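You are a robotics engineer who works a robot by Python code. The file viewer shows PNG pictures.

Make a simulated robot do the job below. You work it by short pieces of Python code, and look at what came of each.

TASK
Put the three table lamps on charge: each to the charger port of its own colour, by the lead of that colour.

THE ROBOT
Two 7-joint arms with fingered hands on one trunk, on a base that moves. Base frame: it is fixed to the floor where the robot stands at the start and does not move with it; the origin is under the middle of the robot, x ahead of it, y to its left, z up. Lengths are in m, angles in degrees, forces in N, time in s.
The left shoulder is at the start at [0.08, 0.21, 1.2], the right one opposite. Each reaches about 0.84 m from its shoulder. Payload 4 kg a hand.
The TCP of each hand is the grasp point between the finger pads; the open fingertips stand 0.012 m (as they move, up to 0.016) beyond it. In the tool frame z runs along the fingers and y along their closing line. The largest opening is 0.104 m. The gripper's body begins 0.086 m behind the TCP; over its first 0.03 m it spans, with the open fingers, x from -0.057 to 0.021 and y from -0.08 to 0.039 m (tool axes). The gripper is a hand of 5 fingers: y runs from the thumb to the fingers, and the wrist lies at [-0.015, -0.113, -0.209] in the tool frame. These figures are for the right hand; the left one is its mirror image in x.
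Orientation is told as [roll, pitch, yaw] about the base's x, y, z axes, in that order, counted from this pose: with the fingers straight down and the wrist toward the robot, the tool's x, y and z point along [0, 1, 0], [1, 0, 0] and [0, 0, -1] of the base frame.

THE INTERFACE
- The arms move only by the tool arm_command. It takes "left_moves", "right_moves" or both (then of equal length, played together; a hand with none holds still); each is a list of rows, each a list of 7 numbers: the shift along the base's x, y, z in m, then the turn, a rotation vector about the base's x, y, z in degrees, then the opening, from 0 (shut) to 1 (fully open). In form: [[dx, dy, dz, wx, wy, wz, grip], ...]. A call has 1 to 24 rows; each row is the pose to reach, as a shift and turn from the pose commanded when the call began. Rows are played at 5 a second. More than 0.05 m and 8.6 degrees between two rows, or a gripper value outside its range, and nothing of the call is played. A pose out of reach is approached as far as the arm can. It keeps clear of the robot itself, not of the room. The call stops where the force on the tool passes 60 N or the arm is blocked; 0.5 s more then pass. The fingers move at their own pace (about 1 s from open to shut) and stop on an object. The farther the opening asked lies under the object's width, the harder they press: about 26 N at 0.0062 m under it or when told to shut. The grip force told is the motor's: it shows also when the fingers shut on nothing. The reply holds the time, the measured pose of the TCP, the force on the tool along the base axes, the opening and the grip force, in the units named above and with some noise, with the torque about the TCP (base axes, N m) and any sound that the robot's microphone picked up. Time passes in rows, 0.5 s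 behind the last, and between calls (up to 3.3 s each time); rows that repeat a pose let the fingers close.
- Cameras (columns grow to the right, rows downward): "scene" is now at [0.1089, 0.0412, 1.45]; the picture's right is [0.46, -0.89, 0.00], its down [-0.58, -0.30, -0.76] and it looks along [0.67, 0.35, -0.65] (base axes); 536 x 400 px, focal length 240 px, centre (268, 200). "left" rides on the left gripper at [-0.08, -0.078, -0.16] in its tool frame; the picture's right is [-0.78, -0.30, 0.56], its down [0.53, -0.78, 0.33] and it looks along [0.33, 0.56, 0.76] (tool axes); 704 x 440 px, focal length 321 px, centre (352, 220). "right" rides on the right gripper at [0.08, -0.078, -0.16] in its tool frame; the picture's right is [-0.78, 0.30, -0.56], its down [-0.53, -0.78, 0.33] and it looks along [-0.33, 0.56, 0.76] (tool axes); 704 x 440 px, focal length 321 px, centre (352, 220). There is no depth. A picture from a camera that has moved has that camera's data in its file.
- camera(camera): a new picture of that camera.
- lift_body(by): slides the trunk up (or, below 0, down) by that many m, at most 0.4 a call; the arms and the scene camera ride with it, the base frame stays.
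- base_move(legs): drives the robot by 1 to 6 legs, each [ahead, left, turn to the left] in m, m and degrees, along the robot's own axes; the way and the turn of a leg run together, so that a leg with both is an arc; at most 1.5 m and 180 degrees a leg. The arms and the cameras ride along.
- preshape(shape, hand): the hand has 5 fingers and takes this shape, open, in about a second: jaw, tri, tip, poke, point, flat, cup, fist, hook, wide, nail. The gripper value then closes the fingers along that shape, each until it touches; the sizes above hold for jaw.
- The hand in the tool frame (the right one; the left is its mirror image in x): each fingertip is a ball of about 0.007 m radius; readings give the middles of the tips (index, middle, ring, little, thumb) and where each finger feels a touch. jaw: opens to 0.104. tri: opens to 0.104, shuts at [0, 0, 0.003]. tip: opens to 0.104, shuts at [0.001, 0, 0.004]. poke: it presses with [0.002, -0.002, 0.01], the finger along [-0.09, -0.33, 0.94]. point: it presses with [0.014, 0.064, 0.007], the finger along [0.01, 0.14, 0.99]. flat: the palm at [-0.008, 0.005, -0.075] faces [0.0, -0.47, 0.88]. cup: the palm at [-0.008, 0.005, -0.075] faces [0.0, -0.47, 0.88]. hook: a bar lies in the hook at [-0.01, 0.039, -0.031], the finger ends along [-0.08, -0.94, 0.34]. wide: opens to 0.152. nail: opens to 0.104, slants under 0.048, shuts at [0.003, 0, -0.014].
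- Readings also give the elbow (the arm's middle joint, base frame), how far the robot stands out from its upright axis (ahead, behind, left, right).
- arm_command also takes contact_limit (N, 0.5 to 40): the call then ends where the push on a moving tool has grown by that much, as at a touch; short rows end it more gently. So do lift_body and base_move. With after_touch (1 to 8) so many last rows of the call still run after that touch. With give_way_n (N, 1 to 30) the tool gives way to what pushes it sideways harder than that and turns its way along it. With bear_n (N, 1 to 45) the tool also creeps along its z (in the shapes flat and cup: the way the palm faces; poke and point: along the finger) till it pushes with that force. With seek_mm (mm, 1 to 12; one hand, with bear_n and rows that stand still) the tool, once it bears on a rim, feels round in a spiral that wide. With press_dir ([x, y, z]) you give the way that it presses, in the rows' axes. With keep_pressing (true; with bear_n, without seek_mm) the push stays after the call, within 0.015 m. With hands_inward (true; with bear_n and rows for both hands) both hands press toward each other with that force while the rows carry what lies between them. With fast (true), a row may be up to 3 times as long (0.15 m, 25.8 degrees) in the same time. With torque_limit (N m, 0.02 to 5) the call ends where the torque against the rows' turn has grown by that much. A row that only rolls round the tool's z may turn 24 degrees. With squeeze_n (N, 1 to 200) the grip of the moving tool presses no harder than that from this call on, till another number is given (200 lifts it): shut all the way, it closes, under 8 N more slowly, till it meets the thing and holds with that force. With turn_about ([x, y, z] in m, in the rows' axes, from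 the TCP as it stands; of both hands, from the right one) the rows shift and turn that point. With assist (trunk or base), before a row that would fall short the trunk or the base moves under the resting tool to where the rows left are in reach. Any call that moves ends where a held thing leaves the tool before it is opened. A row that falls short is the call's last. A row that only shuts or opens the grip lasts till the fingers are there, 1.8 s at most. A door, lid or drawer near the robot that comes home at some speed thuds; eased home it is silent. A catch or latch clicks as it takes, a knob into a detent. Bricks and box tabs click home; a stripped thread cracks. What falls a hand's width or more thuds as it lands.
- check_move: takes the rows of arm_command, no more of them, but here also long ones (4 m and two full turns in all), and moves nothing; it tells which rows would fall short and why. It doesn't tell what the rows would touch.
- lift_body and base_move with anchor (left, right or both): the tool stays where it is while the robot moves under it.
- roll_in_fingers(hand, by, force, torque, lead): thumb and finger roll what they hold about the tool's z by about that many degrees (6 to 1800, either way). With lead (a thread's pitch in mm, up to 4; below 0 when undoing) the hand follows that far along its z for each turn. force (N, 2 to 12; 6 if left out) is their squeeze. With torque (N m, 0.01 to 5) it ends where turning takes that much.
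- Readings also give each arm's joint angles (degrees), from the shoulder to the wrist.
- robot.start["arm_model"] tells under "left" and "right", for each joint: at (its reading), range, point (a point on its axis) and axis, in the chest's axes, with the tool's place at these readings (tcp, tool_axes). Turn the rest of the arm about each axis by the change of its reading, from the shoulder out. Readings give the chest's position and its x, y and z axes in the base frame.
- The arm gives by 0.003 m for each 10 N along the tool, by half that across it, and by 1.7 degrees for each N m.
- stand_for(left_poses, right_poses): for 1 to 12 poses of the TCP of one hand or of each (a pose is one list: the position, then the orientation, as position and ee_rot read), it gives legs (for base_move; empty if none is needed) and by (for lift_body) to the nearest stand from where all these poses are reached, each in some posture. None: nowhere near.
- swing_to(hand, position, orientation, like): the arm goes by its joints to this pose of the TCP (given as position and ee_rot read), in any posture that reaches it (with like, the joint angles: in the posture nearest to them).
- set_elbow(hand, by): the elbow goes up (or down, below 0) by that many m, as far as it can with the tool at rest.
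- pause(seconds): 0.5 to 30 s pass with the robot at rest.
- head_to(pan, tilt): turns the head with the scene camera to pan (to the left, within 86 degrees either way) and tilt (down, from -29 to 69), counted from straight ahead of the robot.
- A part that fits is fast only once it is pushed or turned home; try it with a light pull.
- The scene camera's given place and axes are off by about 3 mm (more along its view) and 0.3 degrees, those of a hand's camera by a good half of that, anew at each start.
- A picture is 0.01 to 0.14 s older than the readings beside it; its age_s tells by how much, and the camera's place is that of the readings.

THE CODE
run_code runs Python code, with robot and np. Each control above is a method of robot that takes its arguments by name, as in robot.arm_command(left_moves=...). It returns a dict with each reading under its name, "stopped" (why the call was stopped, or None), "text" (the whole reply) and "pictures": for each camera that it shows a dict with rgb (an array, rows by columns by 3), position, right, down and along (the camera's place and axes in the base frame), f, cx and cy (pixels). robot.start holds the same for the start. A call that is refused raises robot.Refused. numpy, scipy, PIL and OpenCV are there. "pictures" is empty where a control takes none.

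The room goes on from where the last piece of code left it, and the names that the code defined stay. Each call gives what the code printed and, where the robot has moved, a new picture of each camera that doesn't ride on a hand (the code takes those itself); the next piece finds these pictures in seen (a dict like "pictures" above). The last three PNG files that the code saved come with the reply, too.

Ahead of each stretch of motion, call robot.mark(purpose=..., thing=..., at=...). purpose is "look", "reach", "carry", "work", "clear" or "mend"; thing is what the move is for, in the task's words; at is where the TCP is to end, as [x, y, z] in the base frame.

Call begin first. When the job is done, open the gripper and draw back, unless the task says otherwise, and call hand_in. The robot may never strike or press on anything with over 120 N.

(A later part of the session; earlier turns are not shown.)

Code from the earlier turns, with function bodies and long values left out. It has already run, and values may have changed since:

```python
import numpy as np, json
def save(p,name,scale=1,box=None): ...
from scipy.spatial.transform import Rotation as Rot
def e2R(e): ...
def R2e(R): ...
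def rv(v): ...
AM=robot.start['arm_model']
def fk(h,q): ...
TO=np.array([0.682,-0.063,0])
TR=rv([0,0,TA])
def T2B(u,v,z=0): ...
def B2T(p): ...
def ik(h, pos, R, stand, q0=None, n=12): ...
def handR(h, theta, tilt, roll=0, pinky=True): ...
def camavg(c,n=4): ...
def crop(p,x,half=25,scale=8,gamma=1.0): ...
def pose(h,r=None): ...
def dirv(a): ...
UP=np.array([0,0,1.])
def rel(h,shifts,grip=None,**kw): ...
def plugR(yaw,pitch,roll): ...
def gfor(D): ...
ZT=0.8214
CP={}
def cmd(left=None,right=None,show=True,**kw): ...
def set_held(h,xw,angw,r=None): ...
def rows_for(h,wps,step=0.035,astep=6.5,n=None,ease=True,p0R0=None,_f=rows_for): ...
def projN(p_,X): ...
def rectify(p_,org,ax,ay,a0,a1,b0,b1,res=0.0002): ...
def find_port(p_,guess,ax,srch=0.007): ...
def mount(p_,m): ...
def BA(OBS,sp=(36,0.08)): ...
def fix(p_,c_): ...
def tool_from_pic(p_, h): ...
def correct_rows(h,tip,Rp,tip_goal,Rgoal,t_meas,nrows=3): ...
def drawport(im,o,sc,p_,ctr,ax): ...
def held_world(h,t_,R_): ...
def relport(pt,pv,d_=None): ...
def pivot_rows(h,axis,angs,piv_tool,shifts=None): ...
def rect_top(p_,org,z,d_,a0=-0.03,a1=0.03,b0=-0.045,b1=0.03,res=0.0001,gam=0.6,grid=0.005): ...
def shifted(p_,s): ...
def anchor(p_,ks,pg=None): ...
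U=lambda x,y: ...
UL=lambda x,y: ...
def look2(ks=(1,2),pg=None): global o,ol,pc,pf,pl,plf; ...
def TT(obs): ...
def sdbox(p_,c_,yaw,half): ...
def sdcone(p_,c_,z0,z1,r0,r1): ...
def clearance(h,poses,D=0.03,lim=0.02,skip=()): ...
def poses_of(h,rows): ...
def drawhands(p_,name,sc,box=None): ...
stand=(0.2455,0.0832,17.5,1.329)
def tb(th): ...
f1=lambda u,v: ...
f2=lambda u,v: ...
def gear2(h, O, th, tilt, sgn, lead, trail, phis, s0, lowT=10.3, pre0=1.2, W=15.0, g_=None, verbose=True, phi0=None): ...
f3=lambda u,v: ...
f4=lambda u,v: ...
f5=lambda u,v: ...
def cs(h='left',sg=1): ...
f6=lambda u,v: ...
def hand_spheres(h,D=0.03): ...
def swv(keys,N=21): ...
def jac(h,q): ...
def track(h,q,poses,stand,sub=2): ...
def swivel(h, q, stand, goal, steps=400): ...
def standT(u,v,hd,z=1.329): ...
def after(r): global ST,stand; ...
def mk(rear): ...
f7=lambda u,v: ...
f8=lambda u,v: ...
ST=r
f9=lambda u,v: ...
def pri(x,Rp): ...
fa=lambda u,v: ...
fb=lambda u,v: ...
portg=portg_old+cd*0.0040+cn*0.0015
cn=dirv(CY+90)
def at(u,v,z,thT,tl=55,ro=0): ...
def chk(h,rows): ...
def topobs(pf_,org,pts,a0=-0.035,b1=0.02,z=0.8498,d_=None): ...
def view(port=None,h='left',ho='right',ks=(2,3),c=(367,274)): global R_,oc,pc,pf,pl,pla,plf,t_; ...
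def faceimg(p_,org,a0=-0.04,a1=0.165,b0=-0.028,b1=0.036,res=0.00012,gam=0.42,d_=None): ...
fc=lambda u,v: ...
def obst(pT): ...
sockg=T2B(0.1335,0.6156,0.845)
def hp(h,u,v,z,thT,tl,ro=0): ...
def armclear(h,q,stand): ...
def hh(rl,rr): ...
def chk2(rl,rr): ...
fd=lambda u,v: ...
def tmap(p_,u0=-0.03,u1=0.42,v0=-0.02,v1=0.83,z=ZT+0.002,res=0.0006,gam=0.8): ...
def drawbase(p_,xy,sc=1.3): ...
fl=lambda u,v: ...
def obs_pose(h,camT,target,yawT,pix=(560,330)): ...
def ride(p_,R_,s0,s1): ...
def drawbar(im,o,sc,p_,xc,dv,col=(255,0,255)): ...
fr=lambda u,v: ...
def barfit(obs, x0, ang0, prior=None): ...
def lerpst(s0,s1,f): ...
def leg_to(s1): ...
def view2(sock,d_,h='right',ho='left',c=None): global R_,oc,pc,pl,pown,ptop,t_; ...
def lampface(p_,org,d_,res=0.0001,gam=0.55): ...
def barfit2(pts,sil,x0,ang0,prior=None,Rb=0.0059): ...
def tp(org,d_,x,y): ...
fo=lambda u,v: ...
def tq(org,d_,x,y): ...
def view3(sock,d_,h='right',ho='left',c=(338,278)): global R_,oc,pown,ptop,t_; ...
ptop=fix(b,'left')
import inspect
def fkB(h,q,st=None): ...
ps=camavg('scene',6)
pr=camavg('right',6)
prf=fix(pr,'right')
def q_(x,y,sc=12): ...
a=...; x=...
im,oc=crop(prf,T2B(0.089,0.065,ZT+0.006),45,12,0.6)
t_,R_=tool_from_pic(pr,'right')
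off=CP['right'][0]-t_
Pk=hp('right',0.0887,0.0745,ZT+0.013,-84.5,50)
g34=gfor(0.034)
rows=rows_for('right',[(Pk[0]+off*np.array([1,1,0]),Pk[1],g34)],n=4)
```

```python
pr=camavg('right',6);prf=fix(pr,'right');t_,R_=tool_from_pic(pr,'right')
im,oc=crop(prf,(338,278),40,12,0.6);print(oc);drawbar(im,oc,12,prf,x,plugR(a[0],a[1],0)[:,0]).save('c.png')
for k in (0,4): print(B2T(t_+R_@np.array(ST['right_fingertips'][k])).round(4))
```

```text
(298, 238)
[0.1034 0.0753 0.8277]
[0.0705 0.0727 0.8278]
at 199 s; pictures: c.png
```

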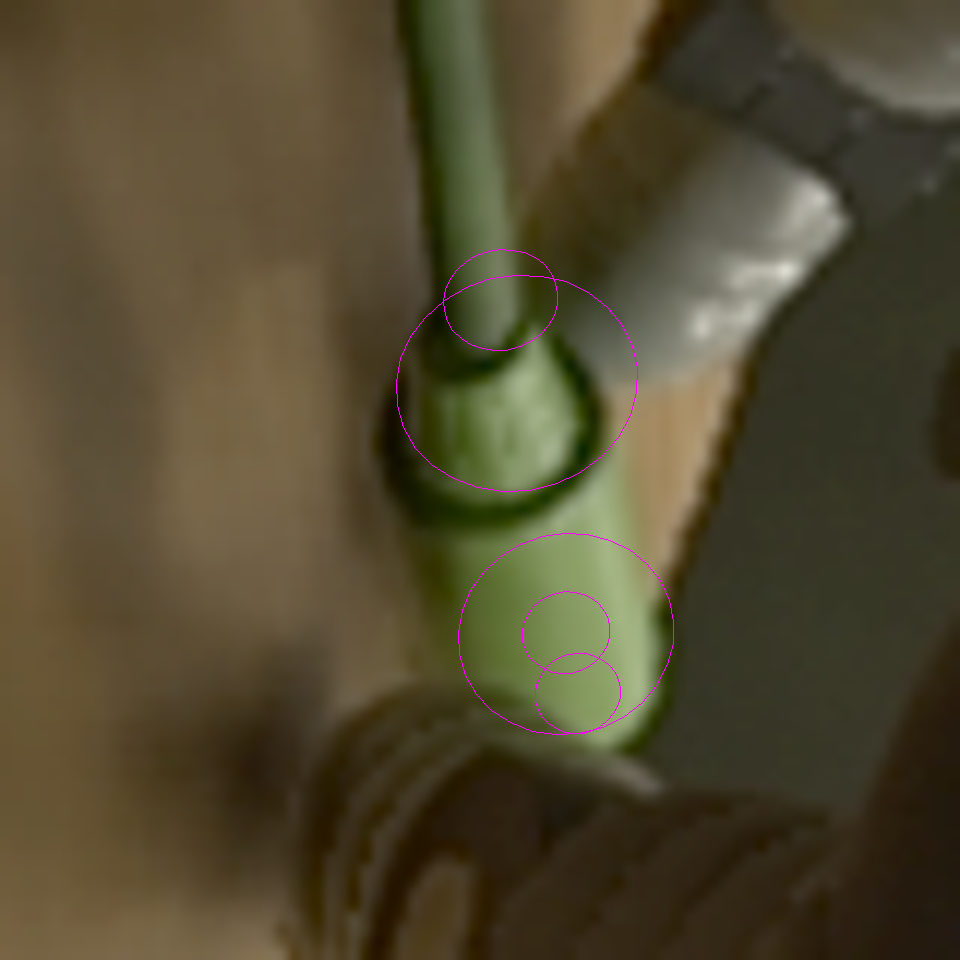

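```python
for dz in (0,-0.0007,-0.0015):
    x2,a2,res=barfit2([(prf,-0.0143,q_(488,422)),(prf,-0.0223,q_(472,335)),(prf,0.0143,q_(555,655))],[(prf,q_(395,520)),(prf,q_(437,660)),(prf,q_(620,450)),(prf,q_(652,600))],x,a,prior=lambda x,dv:[(x[2]-ZT-0.0059-dz)*1e4,x[4]*2])
    print(dz,B2T(x2).round(4),a2-[17.5,0],res)
```

```text
0 [0.0839 0.0773 0.8273] [-82.20432712   0.03224769] [ 0.2 -0.4 -0.1  0.3 -0.2  0.1 -0.5 -0.3 -0.6 -0.4 -0.   0.1]
-0.0007 [0.0854 0.0747 0.8266] [-82.51515731   0.06818808] [ 0.3 -0.4 -0.   0.4 -0.3 -0.  -0.3 -0.2 -0.5 -0.2 -0.   0.1]
-0.0015 [0.0871 0.0717 0.8258] [-82.87237946   0.10712548] [ 0.3 -0.4  0.1  0.4 -0.4 -0.1 -0.2 -0.1 -0.3  0.   0.   0.2]
at 199 s; pictures: none, as the robot has not moved
```

```python
r=rel('right',[UP*0.0002]*4,grip=0.0,squeeze_n=4)
```

```text
t 200.3 stopped: None {}
  right [0.7413, 0.0357, 0.8307] [-50.3, 0.0, 23.2] F [0.4, -0.4, 1.1] T [-0.03, 0.0, -0.01] w 0.0073 gf 4.0
     q [30.3, -28.3, -34.3, 90.8, -84.2, -55.5, 34.0] elbowT [-0.31   0.112  1.072] tips [0.0006, 0.0095, 0.0036] [0.0005, -0.0114, 0.0034]
   >> left_mean force: [0.04, 0.03, 0.06]
   >> right_mean force: [0.24, -0.24, 0.67]
   >> right_touch: [[0.0005, 0.0057, 0.0047], -, -, -, [0.0009, -0.0062, 0.0035]]
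   >> right joints allow a turn about the tool's z of: [90.0, 0.0]
at 200 s; pictures: scene
```

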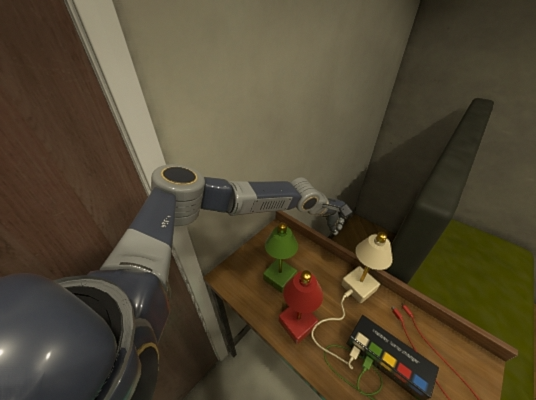

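```python
CAMX={'left':(np.array([-0.08,-0.078,-0.16]),np.array([[-0.78,-0.30,0.56],[0.53,-0.78,0.33],[0.33,0.56,0.76]])),'right':(np.array([0.08,-0.078,-0.16]),np.array([[-0.78,0.30,-0.56],[-0.53,-0.78,0.33],[-0.33,0.56,0.76]]))}
def arm_spheres(h,q,st=None,D=0.025):
    p_,R_,pts=fkB(h,q,st);hs=hand_spheres(h,D);X=p_+hs[:,:3]@R_.T
    fa=np.array([pts[3]+(pts[5]-pts[3])*f for f in np.linspace(0,1,7)]);ua=np.array([pts[1]+(pts[3]-pts[1])*f for f in np.linspace(0.3,1,4)])
    return np.r_[X,fa,ua],np.r_[hs[:,3],[0.07,0.062,0.058,0.055,0.052,0.052,0.054],[0.065,0.065,0.065,0.07]],p_,R_,pts
def seg_clear(a,b,X,rad):
    d=b-a;t=np.clip((X-a)@d/(d@d),0,1);return (np.linalg.norm(a+t[:,None]*d-X,axis=1)-rad).min()
def obs_cost(h,q,targets,Xo,ro,q0,st=None,want=None,dmax=0.3,verbose=False,wq=1.0,skip=('table',)):
    X,rad,p_,R_,pts=arm_spheres(h,q,st);c=p_+R_@CAMX[h][0];A=CAMX[h][1]@R_.T;pen=0;info={}
    ob={k:(v_-rad).min() for k,v_ in obst((X-TO)@TR).items()};m=min(ob.values());pen+=max(0,0.04-m)*300;info['clear']=(min(ob,key=ob.get),round(m,3))
    m=(np.linalg.norm(X[:,None]-Xo[None],axis=2)-rad[:,None]-ro[None]).min();pen+=max(0,0.04-m)*300;info['other']=round(m,3)
    for t in targets:
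        w=A@(t-c);u,v=352+321*w[0]/max(w[2],1e-3),220+321*w[1]/max(w[2],1e-3)
        pen+=(max(0,60-u)+max(0,u-644)+max(0,50-v)+max(0,v-390))*0.02
        t2=t+(c-t)*0.012/np.linalg.norm(c-t)
        pen+=max(0,0.012-seg_clear(c,t,X[:24],rad[:24]))*300+max(0,0.002-seg_clear(c,t2,Xo,ro))*300
        L=np.array([t+(c-t)*f for f in np.linspace(0.15,1,30)]);o2=obst((L-TO)@TR);pen+=max(0,0.005-min(o2[k].min() for k in o2 if k not in skip))*300
    info['pix']=(round(u),round(v));d=np.linalg.norm(c-targets[0]);info['dist']=round(d,3);info['cam']=B2T(c).round(3);info['tcp']=B2T(p_).round(3);info['elbow']=B2T(pts[3]).round(3)
    pen+=max(0,d-dmax)*30+d*3
    if want is not None: an=np.degrees(np.arccos((c-targets[0])@want/d));pen+=max(0,an-15)*0.03;info['ang']=round(an)
    rg=np.array(AM[h]['range']);pen+=(np.maximum(0,rg[:,0]+10-q)+np.maximum(0,q-rg[:,1]+10)).sum()*0.2
    pen+=np.linalg.norm(q-q0)*0.006*wq
    return (pen,info) if verbose else pen
def search(f,q0,sig=20,n=60,it=35,seed=0):
    rs=np.random.RandomState(seed);m=np.array(q0,float);C=np.eye(len(m))*sig**2;best=(f(m),m)
    for _ in range(it):
        Q=rs.multivariate_normal(m,C,n);v=np.array([f(q) for q in Q]);i=np.argsort(v)[:10]
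        if v[i[0]]<best[0]: best=(v[i[0]],Q[i[0]])
        dQ=Q[i]-m;C=0.55*C+0.45*dQ.T@dQ/10;m=Q[i].mean(0)
    return best
dG=dirv(18.0)
Pi=hp('right',0.1335-0.028,0.6156,0.845,0.5,50,-8)
qi=ik('right',*Pi,stand,q0=np.array([-45,33,-25,46,-45,-34,9.]),n=1)[0][0]
Xo,ro,_,_,_=arm_spheres('right',qi)
qL=np.array(ST['left_joint angles'],float);tg=[sockg-dG*0.001,sockg-dG*0.012]
import time;t0=time.time()
res_=[]
for sd in range(3):
    b=search(lambda q:obs_cost('left',q,tg,Xo,ro,qL,want=UP),qL,seed=sd);res_.append(b);print(b[0].round(2),b[1].round(0),obs_cost('left',b[1],tg,Xo,ro,qL,want=UP,verbose=True)[1],time.time()-t0)
```

```text
1.55 [  10.   90. -120.   54.   78.  -63.  -43.] {'clear': ('green shade', np.float64(0.041)), 'other': np.float64(0.158), 'pix': (615, 51), 'dist': np.float64(0.295), 'cam': array([0.165, 0.518, 1.121]), 'tcp': array([0.282, 0.621, 1.004]), 'elbow': array([0.   , 0.634, 1.336]), 'ang': 21} 18.380085945129395
1.2 [  36.  108. -137.   89.   73.  -55.   44.] {'clear': ('wall', np.float64(0.04)), 'other': np.float64(0.113), 'pix': (633, 79), 'dist': np.float64(0.276), 'cam': array([0.105, 0.579, 1.117]), 'tcp': array([0.104, 0.742, 1.009]), 'elbow': array([-0.098,  0.718,  1.431]), 'ang': 10} 38.049225091934204
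2.03 [  12.   92. -128.   54.  104.  -43.  -18.] {'clear': ('green shade', np.float64(0.04)), 'other': np.float64(0.181), 'pix': (642, 391), 'dist': np.float64(0.31), 'cam': array([0.191, 0.473, 1.114]), 'tcp': array([0.281, 0.558, 0.963]), 'elbow': array([-0.004,  0.641,  1.347]), 'ang': 30} 57.70196175575256
at 200 s; pictures: none, as the robot has not moved
```

```python
want=TR@np.array([-0.3,0.12,0.95]);want/=np.linalg.norm(want)
def fcost(q): 
    p,info=obs_cost('left',q,tg,Xo,ro,qL,want=want,verbose=True,wq=0.5)
    return p+max(0,info['cam'][0]-0.115)*60+max(0,info['elbow'][2]-1.35)*5
res2=[]
for sd,q0_ in enumerate([qL,np.array([36,100,-130,89,73,-55,44.]),np.array([-10,40,-40,100,60,-20,20.]),np.array([0,60,-80,110,80,-30,20.])]):
    b=search(fcost,q0_,seed=sd,sig=18,it=30);res2.append(b);print(b[0].round(2),b[1].round(0),obs_cost('left',b[1],tg,Xo,ro,qL,want=want,verbose=True)[1])
```

```text
1.4 [  31.   80. -100.   83.   66.  -57.  -74.] {'clear': ('green shade', np.float64(0.041)), 'other': np.float64(0.115), 'pix': (640, 55), 'dist': np.float64(0.291), 'cam': array([0.1  , 0.556, 1.128]), 'tcp': array([0.254, 0.537, 1.01 ]), 'elbow': array([-0.071,  0.716,  1.276]), 'ang': 22}
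1.56 [  36.  108. -136.   88.   82.  -58.   40.] {'clear': ('green shade', np.float64(0.041)), 'other': np.float64(0.104), 'pix': (587, 68), 'dist': np.float64(0.283), 'cam': array([0.108, 0.578, 1.124]), 'tcp': array([0.086, 0.733, 1.008]), 'elbow': array([-0.097,  0.716,  1.432]), 'ang': 19}
2.29 [ 43. -16.  11.  80.  51. -61. -11.] {'clear': ('table', np.float64(0.04)), 'other': np.float64(0.071), 'pix': (608, 61), 'dist': np.float64(0.262), 'cam': array([-0.106,  0.649,  0.948]), 'tcp': array([-0.051,  0.617,  0.764]), 'elbow': array([-0.312,  0.402,  1.042]), 'ang': 49}
1.6 [  36.  107. -137.   92.   79.  -65.   63.] {'clear': ('wall', np.float64(0.041)), 'other': np.float64(0.092), 'pix': (626, 75), 'dist': np.float64(0.27), 'cam': array([0.113, 0.573, 1.11 ]), 'tcp': array([0.054, 0.724, 1.002]), 'elbow': array([-0.096,  0.717,  1.429]), 'ang': 21}
at 200 s; pictures: none, as the robot has not moved
```

```python
qA=res2[0][1];pA,RA,_=fkB('left',qA)
print(R2e(RA),R2e(CP['left'][1]),np.degrees(Rot.from_matrix(RA@CP['left'][1].T).magnitude()))
def fullclear(h,qs,lim=0.045,st=None):
    best={}
    for i,q in enumerate(qs):
        X,rad,_,_,_=arm_spheres(h,q,st)
        for k,v_ in obst((X-TO)@TR).items():
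            m=(v_-rad).min()
            if m<lim and (k not in best or m<best[k][0]): best[k]=(round(float(m),3),int((v_-rad).argmin()),i)
    return best
C1=hp('right',0.08,0.08,0.862,-80,50)+(0,)
C2=hp('right',0.06,0.20,0.905,-45,50,-4)+(0,)
C3=hp('right',0.02,0.36,0.905,-12,50,-8)+(0,)
C4=hp('right',0.005,0.50,0.895,0,50,-8)+(0,)
C5=hp('right',0.04,0.605,0.875,0.5,50,-8)+(0,)
C6=hp('right',0.1335-0.05,0.6156,0.852,0.5,50,-8)+(0,)
rowsC=rows_for('right',[C1,C2,C3,C4,C5,C6],step=0.04,astep=7.5)
print(len(rowsC),robot.check_move(right_moves=[[float(x) for x in w] for w in rowsC[:24]])['text'][:500])
tr=track('right',ST['right_joint angles'],poses_of('right',rowsC),stand)
for o_ in tr[::2]+tr[-1:]: print(o_)
print(clearance('right',poses_of('right',rowsC),0.023,0.04))
rowsL=rows_for('left',[((CP['left'][0]+pA)/2+UP*0.02,rv(np.degrees(Rot.from_matrix(RA@CP['left'][1].T).as_rotvec())/2)@CP['left'][1],0.1),(pA,RA,0.1)],n=len(rowsC))
trl=track('left',ST['left_joint angles'],poses_of('left',rowsL),stand)
for o_ in trl[::3]+trl[-1:]: print(o_)
print(fullclear('left',[o_[0] for o_ in trl]))
```

```text
[-87.45439659  43.36641918 103.86145265] [  1.81555061  40.71368732 -74.42793537] 125.24954630996498
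37 every row is in reach
right fingertips at the last pose, as now bent (base frame): [[0.658, 0.188, 0.902], [0.646, 0.188, 0.958], [0.638, 0.175, 0.968], [0.633, 0.166, 0.975], [0.637, 0.196, 0.904]]
(array([ 16., -36., -16.,  98., -79., -29.,  -6.]), array([-0.344,  0.085,  1.092]), 0.2165)
(array([-29., -41.,  10., 106., -27., -32., -67.]), array([-0.308, -0.06 ,  1.111]), 0.0)
(array([-14., -39.,   3., 105., -38., -29., -55.]), array([-0.332, -0.016,  1.104]), 0.0002)
(array([  1., -39.,  -5., 104., -51., -26., -41.]), array([-0.349,  0.032,  1.102]), 0.0002)
(array([ 14., -39., -13., 102., -65., -24., -25.]), array([-0.356,  0.078,  1.103]), 0.0003)
(array([ 23., -39., -19., 102., -77., -27.,  -8.]), array([-0.356,  0.107,  1.104]), 0.0)
(array([ 28., -39., -24., 101., -84., -33.,   7.]), array([-0.352,  0.121,  1.101]), 0.0001)
(array([ 32., -38., -30., 101., -86., -40.,  18.]), array([-0.345,  0.133,  1.098]), 0.0)
(array([ 35., -38., -33., 101., -87., -45.,  25.]), array([-0.342,  0.141,  1.098]), 0.0)
(array([ 28., -43., -31., 107., -85., -38.,  16.]), array([-0.366,  0.124,  1.115]), 0.0)
(array([ 24., -46., -35., 111., -82., -35.,   6.]), array([-0.378,  0.109,  1.126]), 0.0)
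(array([ 21., -46., -39., 111., -79., -32.,  -3.]), array([-0.38 ,  0.093,  1.127]), 0.0)
(array([ 18., -44., -45., 108., -75., -32., -14.]), array([-0.374,  0.082,  1.12 ]), 0.0)
(array([ 18., -40., -53., 105., -65., -33., -27.]), array([-0.354,  0.078,  1.101]), 0.0002)
(array([ 26., -35., -67.,  97., -64., -37., -30.]), array([-0.331,  0.1  ,  1.082]), 0.0)
(array([ 41., -33., -84.,  86., -63., -36., -32.]), array([-0.311,  0.141,  1.075]), 0.0)
(array([ 63., -39., -97.,  71., -70., -31., -33.]), array([-0.293,  0.21 ,  1.09 ]), 0.0001)
(array([  80.,  -45., -106.,   52.,  -84.,  -27.,  -21.]), array([-0.257,  0.264,  1.107]), 0.0)
(array([  91.,  -45., -109.,   43.,  -89.,  -23.,  -18.]), array([-0.222,  0.281,  1.108]), 0.0)
(array([  91.,  -45., -109.,   43.,  -89.,  -23.,  -18.]), array([-0.222,  0.281,  1.108]), 0.0)
{'charger': (0.037, 'iPIP', 15), 'table': (-0.011, 'iPIP', 0)}
(array([  25.,   82., -107.,   58.,   87.,  -28.,   26.]), array([-0.048,  0.697,  1.289]), 0.0002)
(array([  26.,   83., -106.,   59.,   89.,  -30.,   14.]), array([-0.05 ,  0.699,  1.295]), 0.0001)
(array([  26.,   84., -105.,   61.,   91.,  -33.,    3.]), array([-0.051,  0.701,  1.3  ]), 0.0001)
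(array([  26.,   85., -105.,   62.,   92.,  -35.,   -7.]), array([-0.052,  0.702,  1.305]), 0.0001)
(array([  26.,   86., -105.,   64.,   92.,  -37.,  -16.]), array([-0.052,  0.703,  1.311]), 0.0001)
(array([  27.,   87., -105.,   65.,   92.,  -39.,  -25.]), array([-0.052,  0.703,  1.316]), 0.0001)
(array([  27.,   88., -106.,   67.,   91.,  -41.,  -33.]), array([-0.052,  0.703,  1.322]), 0.0001)
(array([  27.,   89., -107.,   70.,   90.,  -42.,  -40.]), array([-0.052,  0.704,  1.327]), 0.0001)
(array([  27.,   90., -108.,   72.,   89.,  -43.,  -47.]), array([-0.052,  0.703,  1.333]), 0.0001)
(array([  27.,   91., -110.,   75.,   87.,  -43.,  -54.]), array([-0.052,  0.703,  1.338]), 0.0001)
(array([  27.,   92., -112.,   78.,   85.,  -43.,  -60.]), array([-0.052,  0.702,  1.344]), 0.0001)
(array([  26.,   93., -114.,   81.,   82.,  -43.,  -65.]), array([-0.051,  0.701,  1.35 ]), 0.0001)
(array([  26.,   94., -116.,   83.,   79.,  -43.,  -68.]), array([-0.051,  0.7  ,  1.354]), 0.0)
(array([  26.,   94., -116.,   83.,   79.,  -43.,  -68.]), array([-0.051,  0.7  ,  1.354]), 0.0)
{'red shade': (0.039, 24, 25), 'green shade': (0.041, 8, 35)}
at 200 s; pictures: scene
```

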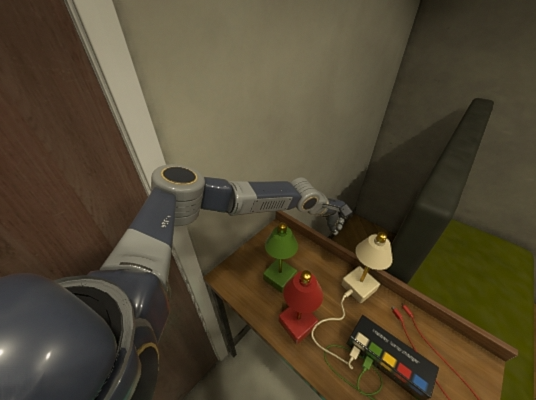

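```python
import dis,types
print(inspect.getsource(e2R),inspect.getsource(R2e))
used={}
def walk(co,fn):
    for i in dis.get_instructions(co):
        if i.opname=='LOAD_GLOBAL': used.setdefault(i.argval,set()).add(fn)
    for c in co.co_consts:
        if isinstance(c,types.CodeType): walk(c,fn)
for n,f in list(globals().items()):
    if isinstance(f,types.FunctionType) and f.__globals__ is globals(): walk(f.__code__,n)
print({k:sorted(v)[:4] for k,v in used.items() if k in globals() and not callable(globals()[k]) and not isinstance(globals()[k],types.ModuleType)})
R0=np.array([[0,1,0],[1,0,0],[0,0,-1.]])
CP['right']=pose('right')
print(R2e(CP['right'][1]),R2e(CP['left'][1]),R2e(RA),R2e(handR('right',tb(-84.5),50)))
```

```text
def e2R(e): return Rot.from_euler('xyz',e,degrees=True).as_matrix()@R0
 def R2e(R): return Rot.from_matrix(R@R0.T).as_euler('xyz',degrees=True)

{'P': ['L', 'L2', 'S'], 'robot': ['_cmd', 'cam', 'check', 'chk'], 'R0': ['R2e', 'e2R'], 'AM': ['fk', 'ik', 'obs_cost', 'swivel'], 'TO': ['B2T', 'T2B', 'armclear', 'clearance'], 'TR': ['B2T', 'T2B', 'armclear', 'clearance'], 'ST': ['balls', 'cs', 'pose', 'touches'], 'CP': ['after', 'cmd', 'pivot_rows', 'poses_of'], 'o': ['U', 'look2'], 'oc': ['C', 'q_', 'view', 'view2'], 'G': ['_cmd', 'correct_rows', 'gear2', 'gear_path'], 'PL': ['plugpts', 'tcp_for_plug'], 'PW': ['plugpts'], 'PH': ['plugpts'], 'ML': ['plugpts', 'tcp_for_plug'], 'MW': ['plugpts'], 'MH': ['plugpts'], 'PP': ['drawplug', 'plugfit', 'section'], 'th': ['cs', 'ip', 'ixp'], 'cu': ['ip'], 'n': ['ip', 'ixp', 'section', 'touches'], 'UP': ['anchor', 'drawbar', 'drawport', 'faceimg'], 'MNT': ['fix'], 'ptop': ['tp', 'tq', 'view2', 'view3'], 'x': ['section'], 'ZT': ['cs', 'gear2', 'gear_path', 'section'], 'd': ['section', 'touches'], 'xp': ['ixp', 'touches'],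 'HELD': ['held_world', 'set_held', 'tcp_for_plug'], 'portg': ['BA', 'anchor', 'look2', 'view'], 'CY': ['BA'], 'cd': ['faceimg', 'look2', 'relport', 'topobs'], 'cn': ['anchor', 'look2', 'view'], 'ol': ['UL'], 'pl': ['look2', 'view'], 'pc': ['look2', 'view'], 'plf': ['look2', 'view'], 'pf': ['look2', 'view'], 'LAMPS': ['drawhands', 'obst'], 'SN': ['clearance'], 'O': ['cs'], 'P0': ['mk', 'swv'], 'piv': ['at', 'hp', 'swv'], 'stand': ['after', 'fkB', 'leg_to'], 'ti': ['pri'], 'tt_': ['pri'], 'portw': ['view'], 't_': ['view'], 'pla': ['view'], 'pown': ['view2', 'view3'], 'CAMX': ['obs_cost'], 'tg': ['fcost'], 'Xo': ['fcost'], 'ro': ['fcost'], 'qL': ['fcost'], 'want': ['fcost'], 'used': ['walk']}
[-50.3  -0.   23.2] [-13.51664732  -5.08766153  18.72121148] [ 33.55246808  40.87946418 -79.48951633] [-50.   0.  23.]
at 200 s; pictures: none, as the robot has not moved
```

```python
rowsC=rows_for('right',[C1,C2,C3,C4,C5,C6],step=0.042,astep=7.5)
print(len(rowsC),robot.check_move(right_moves=[[float(x) for x in w] for w in rowsC[:24]])['text'][:500])
tr=track('right',ST['right_joint angles'],poses_of('right',rowsC),stand)
for o_ in tr[::2]+tr[-1:]: print(o_)
print(clearance('right',poses_of('right',rowsC),0.023,0.04))
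rowsL=rows_for('left',[((CP['left'][0]+pA)/2+UP*0.02,rv(np.degrees(Rot.from_matrix(RA@CP['left'][1].T).as_rotvec())/2)@CP['left'][1],0.1),(pA,RA,0.1)],n=len(rowsC))
trl=track('left',ST['left_joint angles'],poses_of('left',rowsL),stand)
print(trl[-1],fullclear('left',[o_[0] for o_ in trl]),hh(rowsL,rowsC),chk2(rowsL,rowsC))
```

```text
21 every row is in reach
right fingertips at the last pose, as now bent (base frame): [[0.574, 0.559, 0.849], [0.543, 0.54, 0.894], [0.547, 0.541, 0.912], [0.549, 0.543, 0.924], [0.581, 0.538, 0.854]]
(array([ 29., -31., -33.,  96., -83., -54.,  30.]), array([-0.321,  0.115,  1.077]), 0.0)
(array([ 23., -39., -30., 106., -82., -47.,  20.]), array([-0.354,  0.101,  1.1  ]), 0.0)
(array([ 17., -42., -33., 110., -80., -43.,  12.]), array([-0.366,  0.083,  1.111]), 0.0)
(array([ 14., -42., -37., 111., -77., -40.,   2.]), array([-0.365,  0.067,  1.111]), 0.0)
(array([ 11., -40., -42., 109., -74., -39.,  -6.]), array([-0.357,  0.055,  1.105]), 0.0)
(array([ 10., -36., -49., 106., -67., -39., -17.]), array([-0.338,  0.052,  1.089]), 0.0)
(array([ 15., -28., -63., 100., -61., -43., -23.]), array([-0.303,  0.067,  1.064]), 0.0)
(array([ 36., -25., -88.,  89., -60., -44., -25.]), array([-0.277,  0.11 ,  1.052]), 0.0)
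(array([  61.,  -33., -103.,   73.,  -64.,  -36.,  -30.]), array([-0.278,  0.188,  1.071]), 0.0)
(array([  81.,  -42., -111.,   53.,  -79.,  -30.,  -21.]), array([-0.251,  0.255,  1.097]), 0.0)
(array([  92.,  -43., -115.,   43.,  -85.,  -25.,  -17.]), array([-0.216,  0.275,  1.101]), 0.0)
(array([  92.,  -43., -115.,   43.,  -85.,  -25.,  -17.]), array([-0.216,  0.275,  1.101]), 0.0)
{'charger': (0.029, 'i', 0), 'table': (0.024, 'iDIP', 0)}
(array([  26.,   94., -116.,   83.,   79.,  -43.,  -68.]), array([-0.051,  0.7  ,  1.354]), 0.0001) {'red shade': (0.042, 24, 12), 'green shade': (0.041, 8, 19)} (np.float64(0.124), 20) every row is in reach
left
at 200 s; pictures: scene
```

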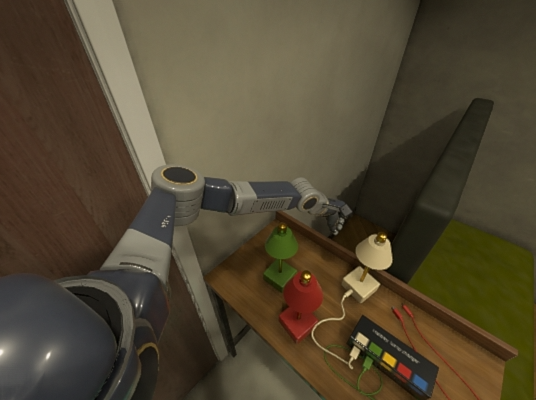

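```python
robot.mark(purpose='carry',thing='green lead, round plug',at=list(map(float,C6[0])))
rows=rows_for('right',[C1,C2,C3],step=0.038,astep=7)
print(len(rows))
r=cmd(right=rows,squeeze_n=5)
```

```text
14
t 203.6 stopped: None {}
  right [0.5904, 0.2875, 0.9059] [-50.0, 8.3, 95.2] F [-0.4, 0.0, -0.3] T [-0.01, 0.01, 0.01] w 0.0048 gf 4.6
     q [10.7, -31.4, -55.1, 103.0, -62.6, -40.9, -22.1] elbowT [-0.32   0.054  1.079] tips [0.0017, 0.0101, 0.0053] [0.0005, -0.0114, 0.0034]
   >> right_touch: [[0.0012, 0.0047, 0.0053], -, -, -, [0.0013, -0.0063, 0.0039]]
   >> right joints allow a turn about the tool's z of: [80.0, -230.0]
at 204 s; pictures: scene
```

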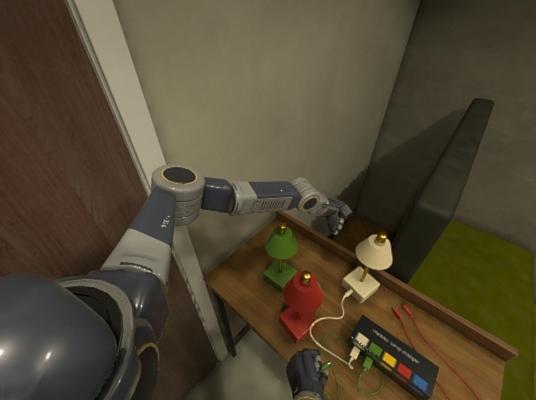

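```python
ps=camavg('scene',6);pr=camavg('right',4)
save(ps,'a.png',5,(230,230,460,400));save(pr,'b.png',2)
```

```text
at 204 s; pictures: a.png, b.png
```

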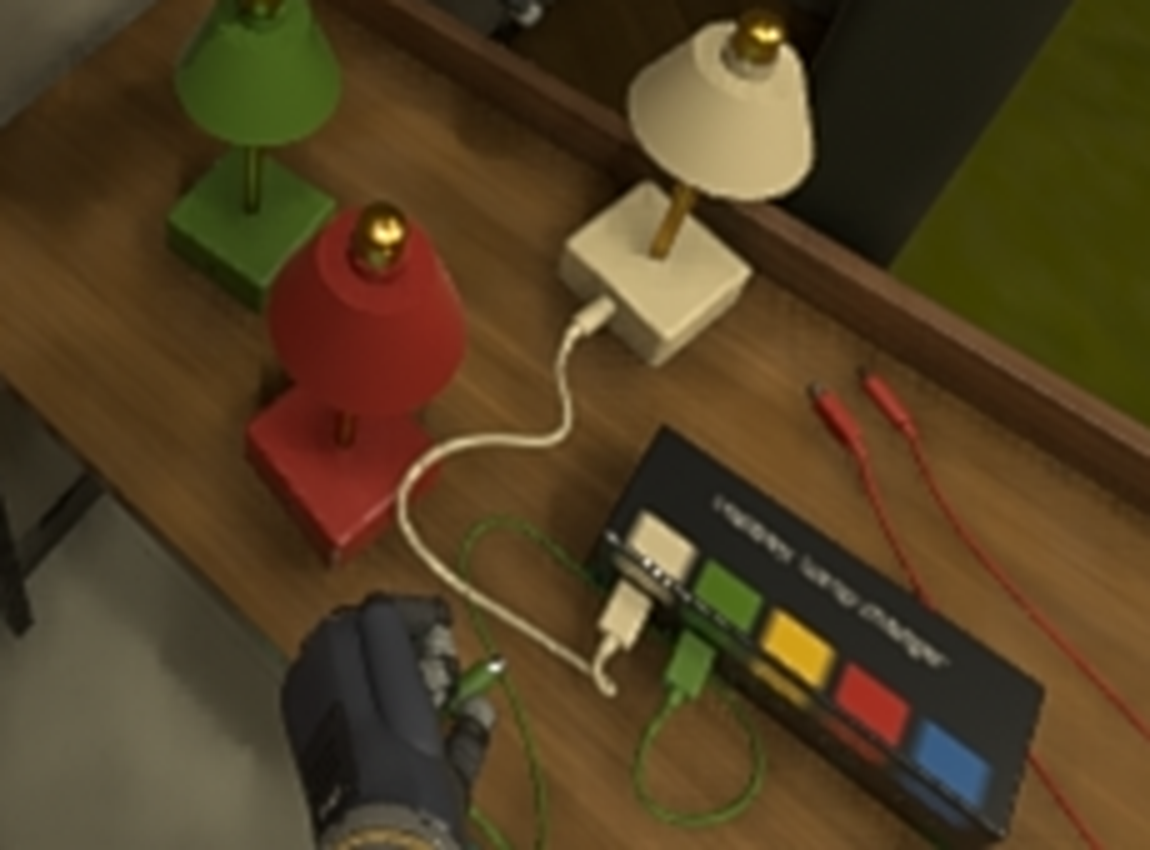

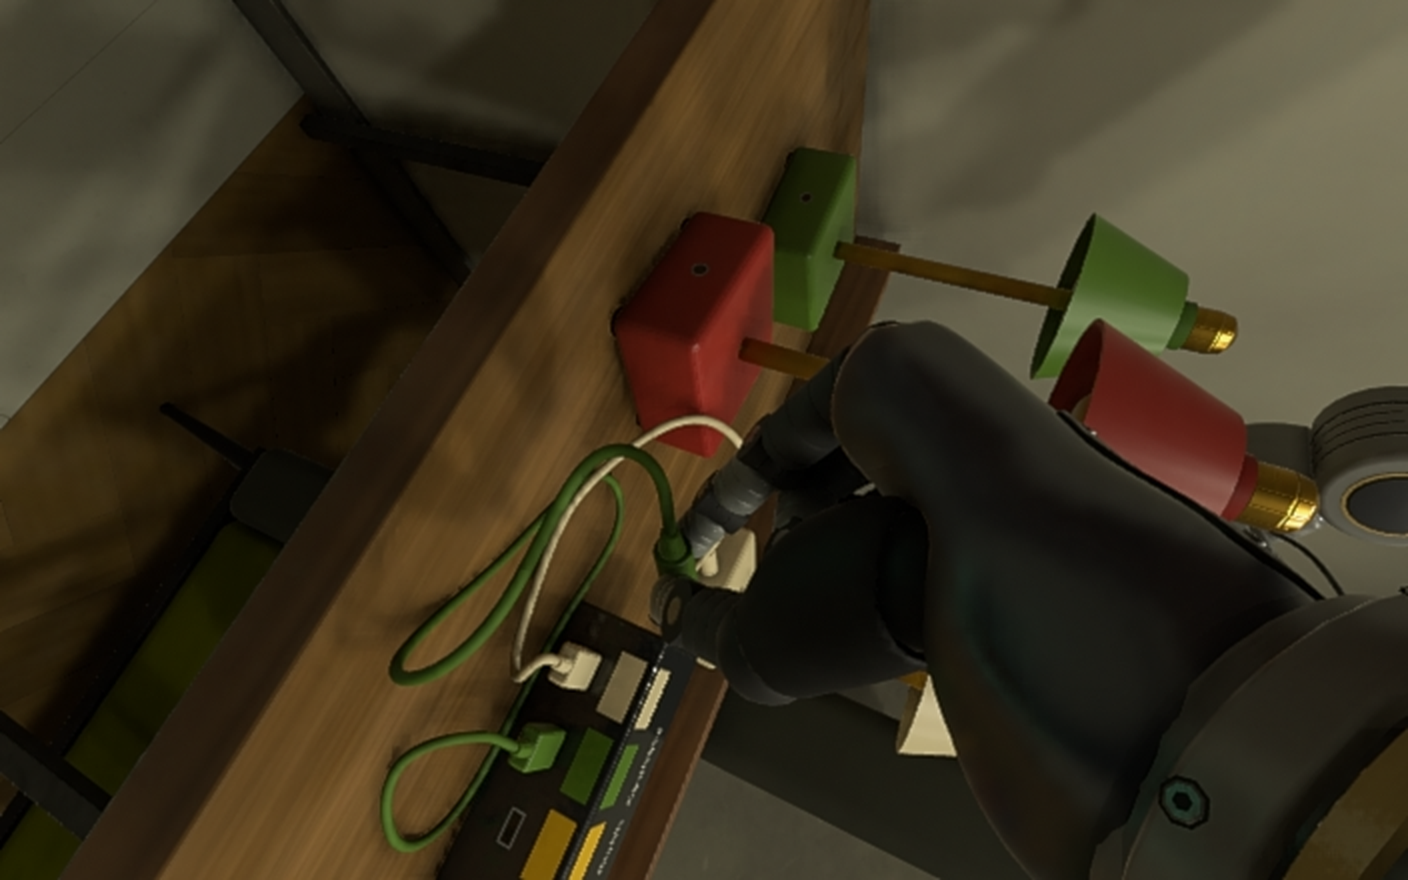

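```python
Ps1=fix(camavg('right',6),'right')
rowsC=rows_for('right',[C4,C5,C6],n=19)
rowsL=rows_for('left',[((CP['left'][0]+pA)/2+UP*0.02,rv(np.degrees(Rot.from_matrix(RA@CP['left'][1].T).as_rotvec())/2)@CP['left'][1],0.1),(pA,RA,0.1)],n=19)
print(chk2(rowsL,rowsC),clearance('right',poses_of('right',rowsC),0.023,0.04))
robot.mark(purpose='carry',thing='green lead, round plug',at=list(map(float,C6[0])))
r=cmd(left=rowsL,right=rowsC)
```

```text
every row is in reach
left  {'table': (0.027, 'iDIP', 18)}
t 208.5 stopped: None {}
  left [0.7613, 0.5244, 1.009] [33.2, 40.4, -79.9] F [0.2, -0.6, -0.3] T [-0.02, -0.02, -0.04] w 0.01 gf 0.1
     q [26.9, 92.8, -115.9, 83.3, 78.0, -43.1, -68.0] elbowT [-0.052  0.702  1.354] tips [-0.0003, 0.012, 0.0044] [0.0006, -0.0144, 0.0033]
  right [0.5758, 0.5488, 0.8522] [-49.8, 7.9, 107.7] F [-0.4, 0.1, -0.4] T [0.0, -0.01, 0.04] w 0.0057 gf 4.6
     q [93.1, -42.5, -117.3, 41.7, -85.2, -24.9, -14.0] elbowT [-0.213  0.272  1.105] tips [0.0012, 0.0086, 0.0043] [0.0012, -0.0115, 0.0028]
   >> right_touch: [[0.0027, 0.0035, 0.0047], -, -, -, [0.0014, -0.0069, 0.0052]]
   >> left joints allow a turn about the tool's z of: [150.0, -90.0]
   >> right joints allow a turn about the tool's z of: [0.0, 0.0]
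at 209 s; pictures: scene
```

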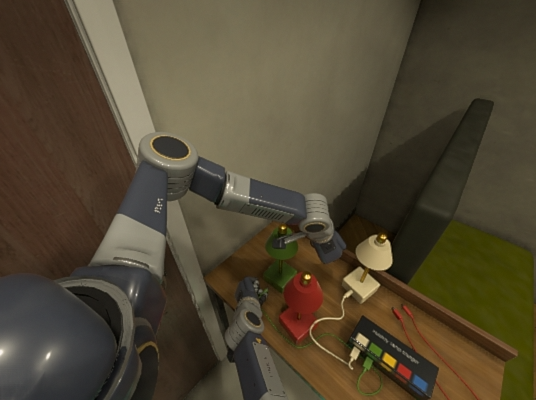

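```python
ps=camavg('scene',6);pr=camavg('right',4);pl=camavg('left',4)
save(ps,'a.png',2);save(pr,'b.png',2);save(pl,'c.png',2)
```

```text
at 209 s; pictures: a.png, b.png, c.png
```

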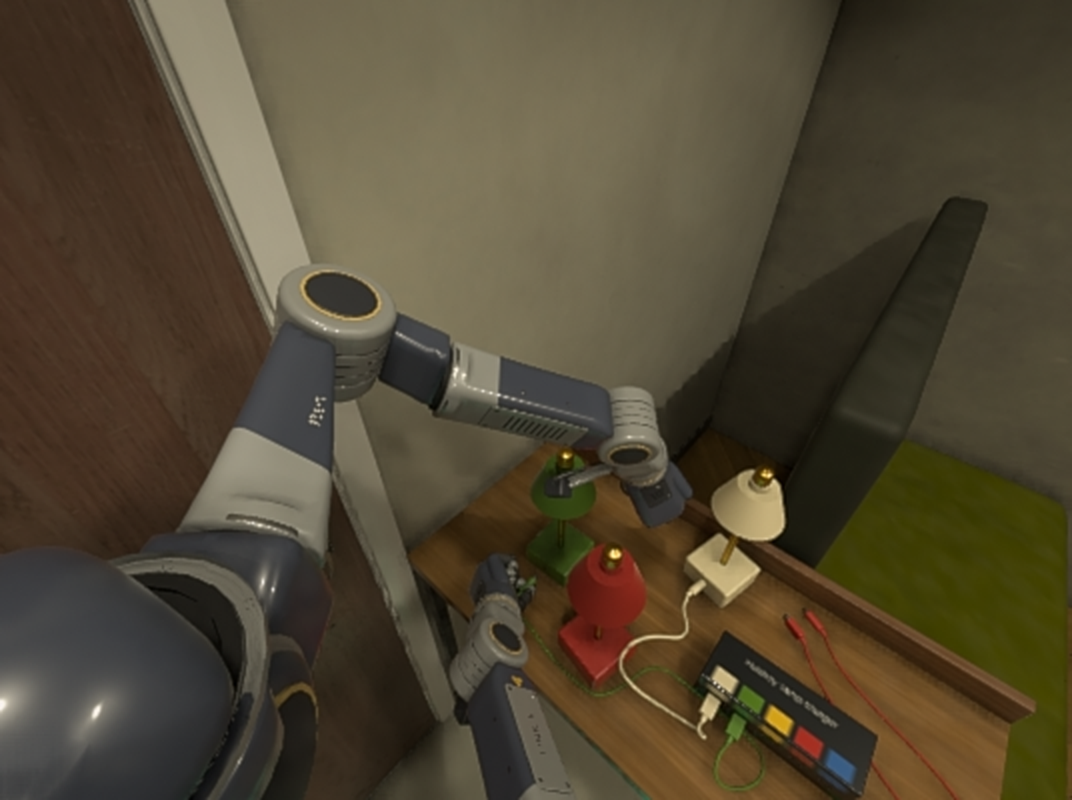

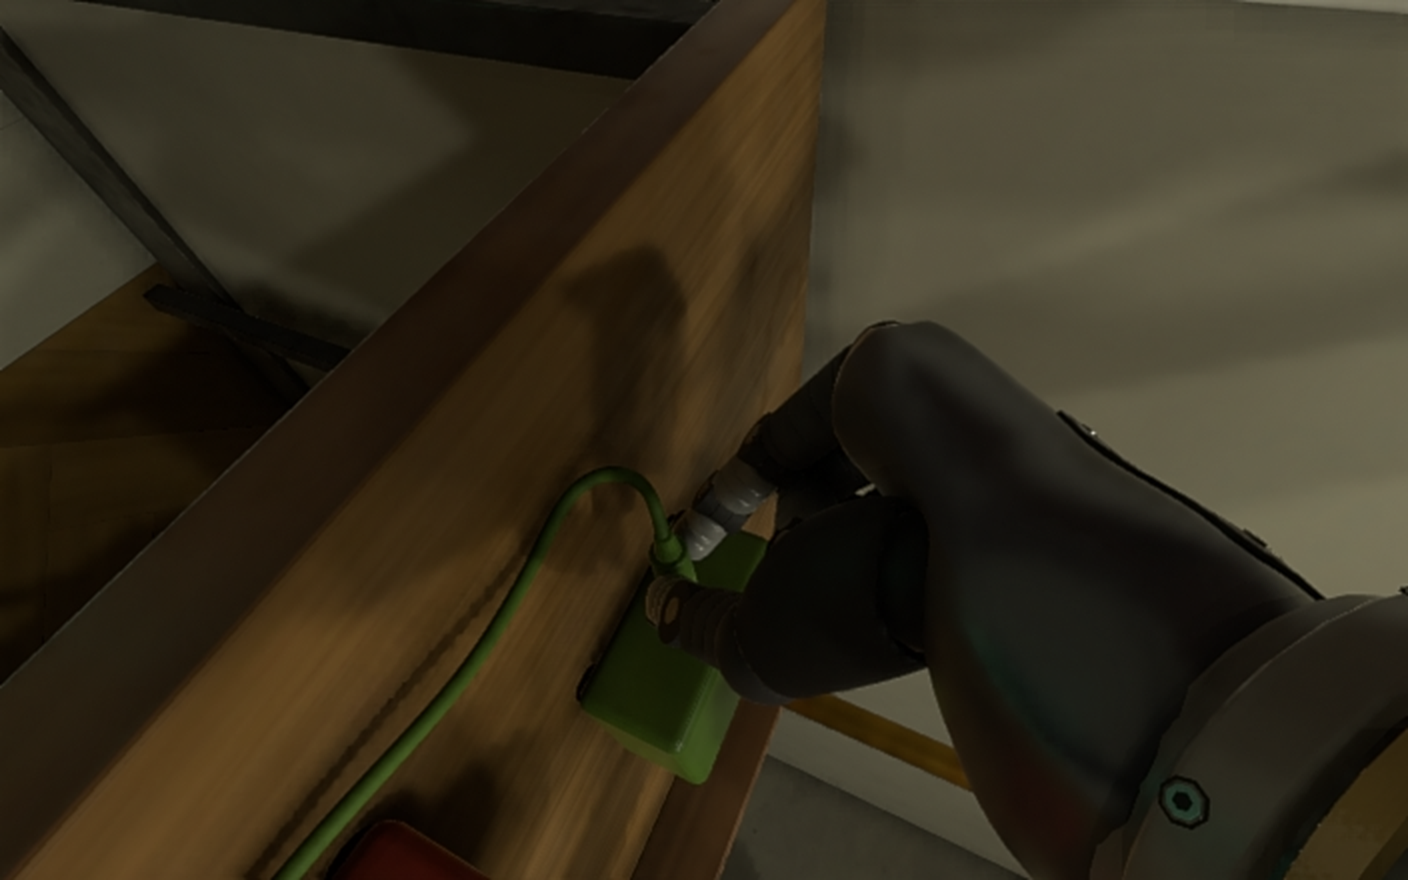

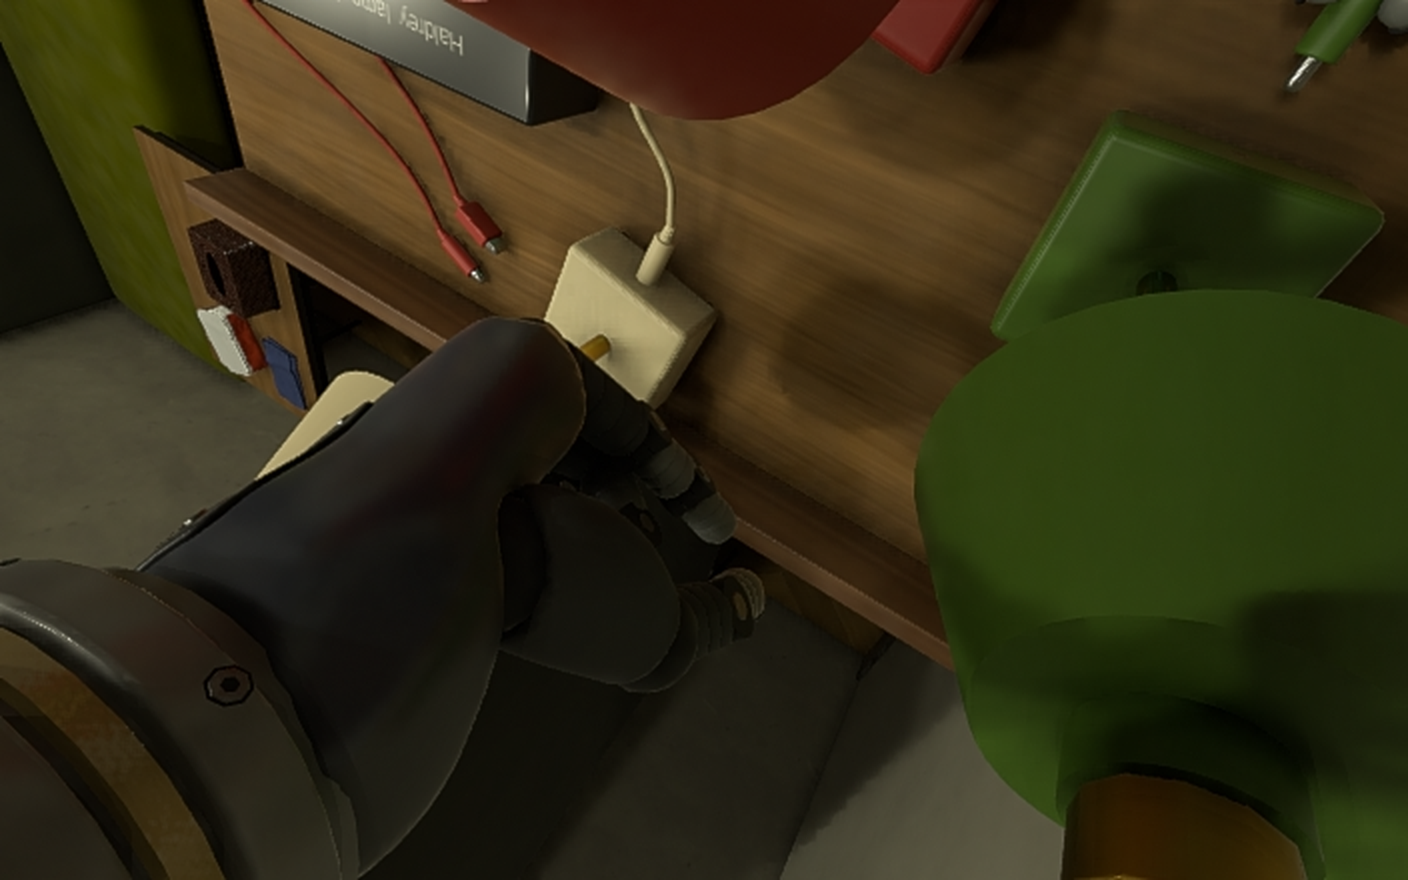

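```python
view3(sockg,dG)
rect_top(ptop,sockg,0.8645,dG,a0=-0.05,a1=0.05,b0=-0.05,b1=0.05,res=0.0001,gam=0.55).save('a.png')
i1=crop(ps,(305,315),45,8)[0];i2=crop(seen['scene'],(305,315),45,8)[0]
print([k for k in ('ps','pb') if k in globals()])
i1.save('b.png')
lampface(Ps1,sockg,dG).save('c.png')
```

```text
(316, 256)
['ps', 'pb']
at 209 s; pictures: a.png, b.png, c.png
```

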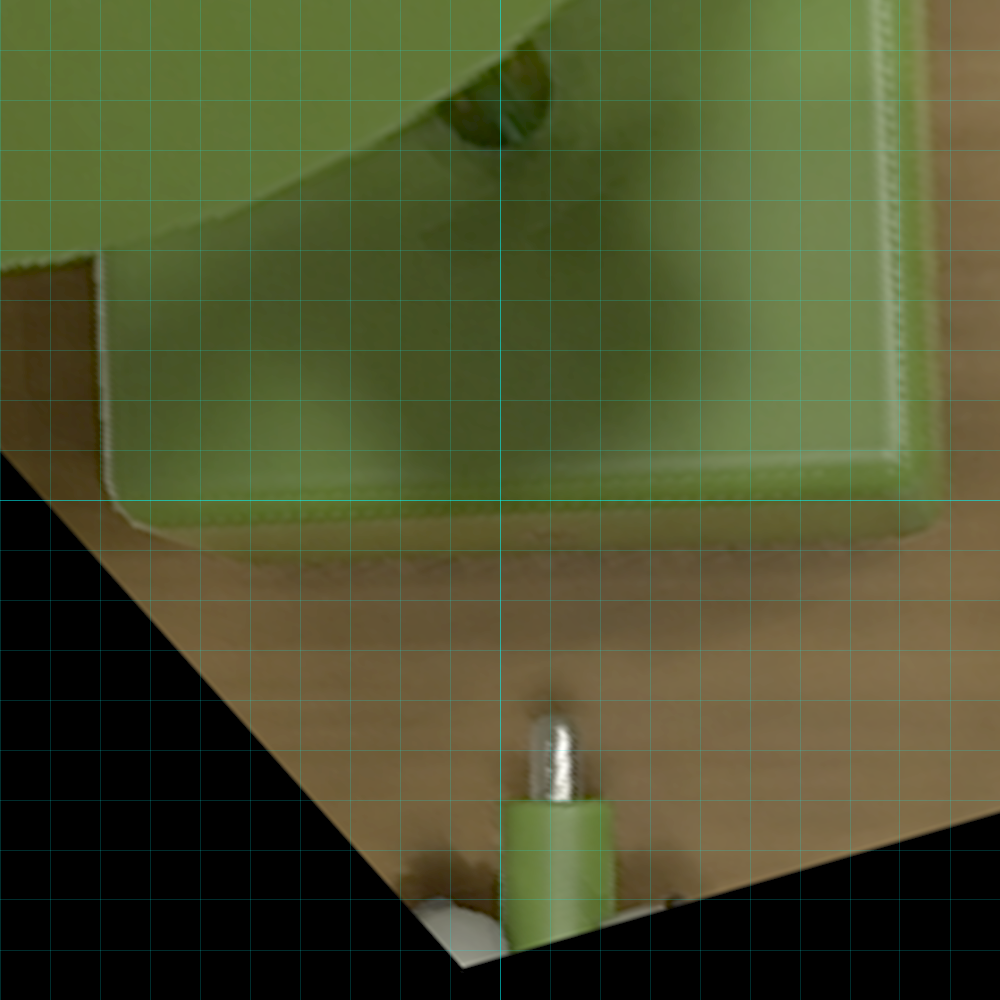

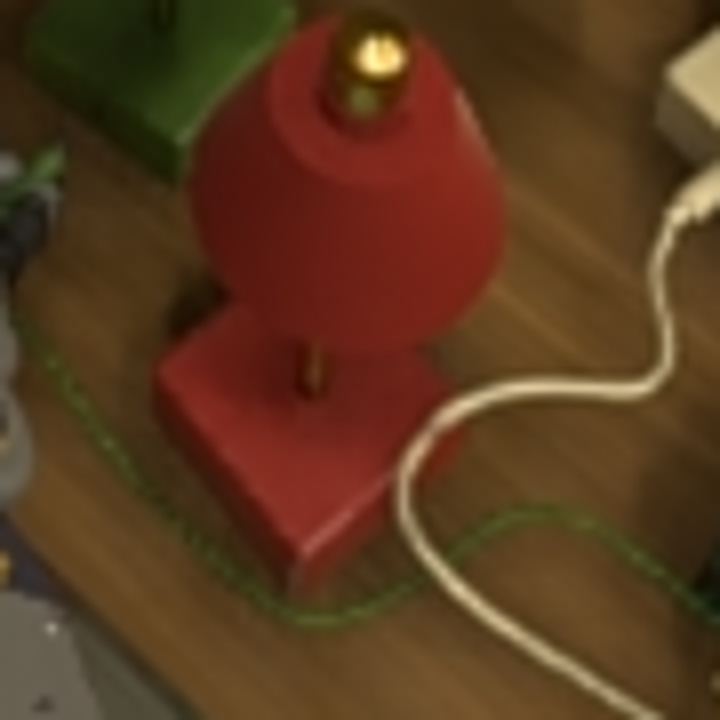

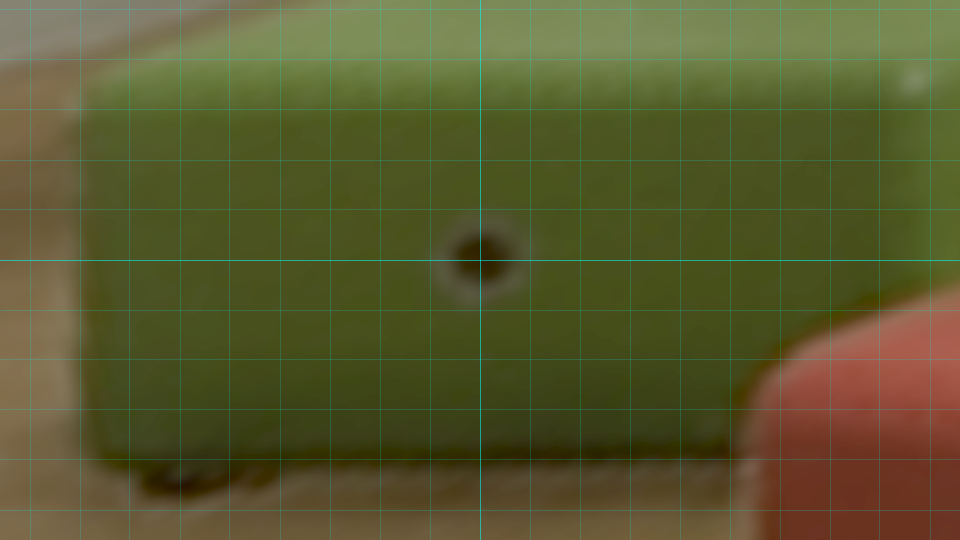

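```python
sg_=sockg-np.cross(UP,dG)*0.0014-dG*0.0009;dG2=dirv(20.4)
im,oc=crop(pown,(338,278),22,24,0.5);im.save('b.png');lampface(pown,sg_,dG2).save('c.png')
rect_top(ptop,sg_,0.852,dG2,a0=-0.024,a1=0.024,b0=-0.052,b1=0.004,res=0.00005,gam=0.7).save('a.png')
print(oc,B2T(t_),B2T(sg_))
```

```text
(316, 256) [0.0828 0.616  0.8536] [0.1326 0.6142 0.845 ]
at 209 s; pictures: b.png, c.png, a.png
```

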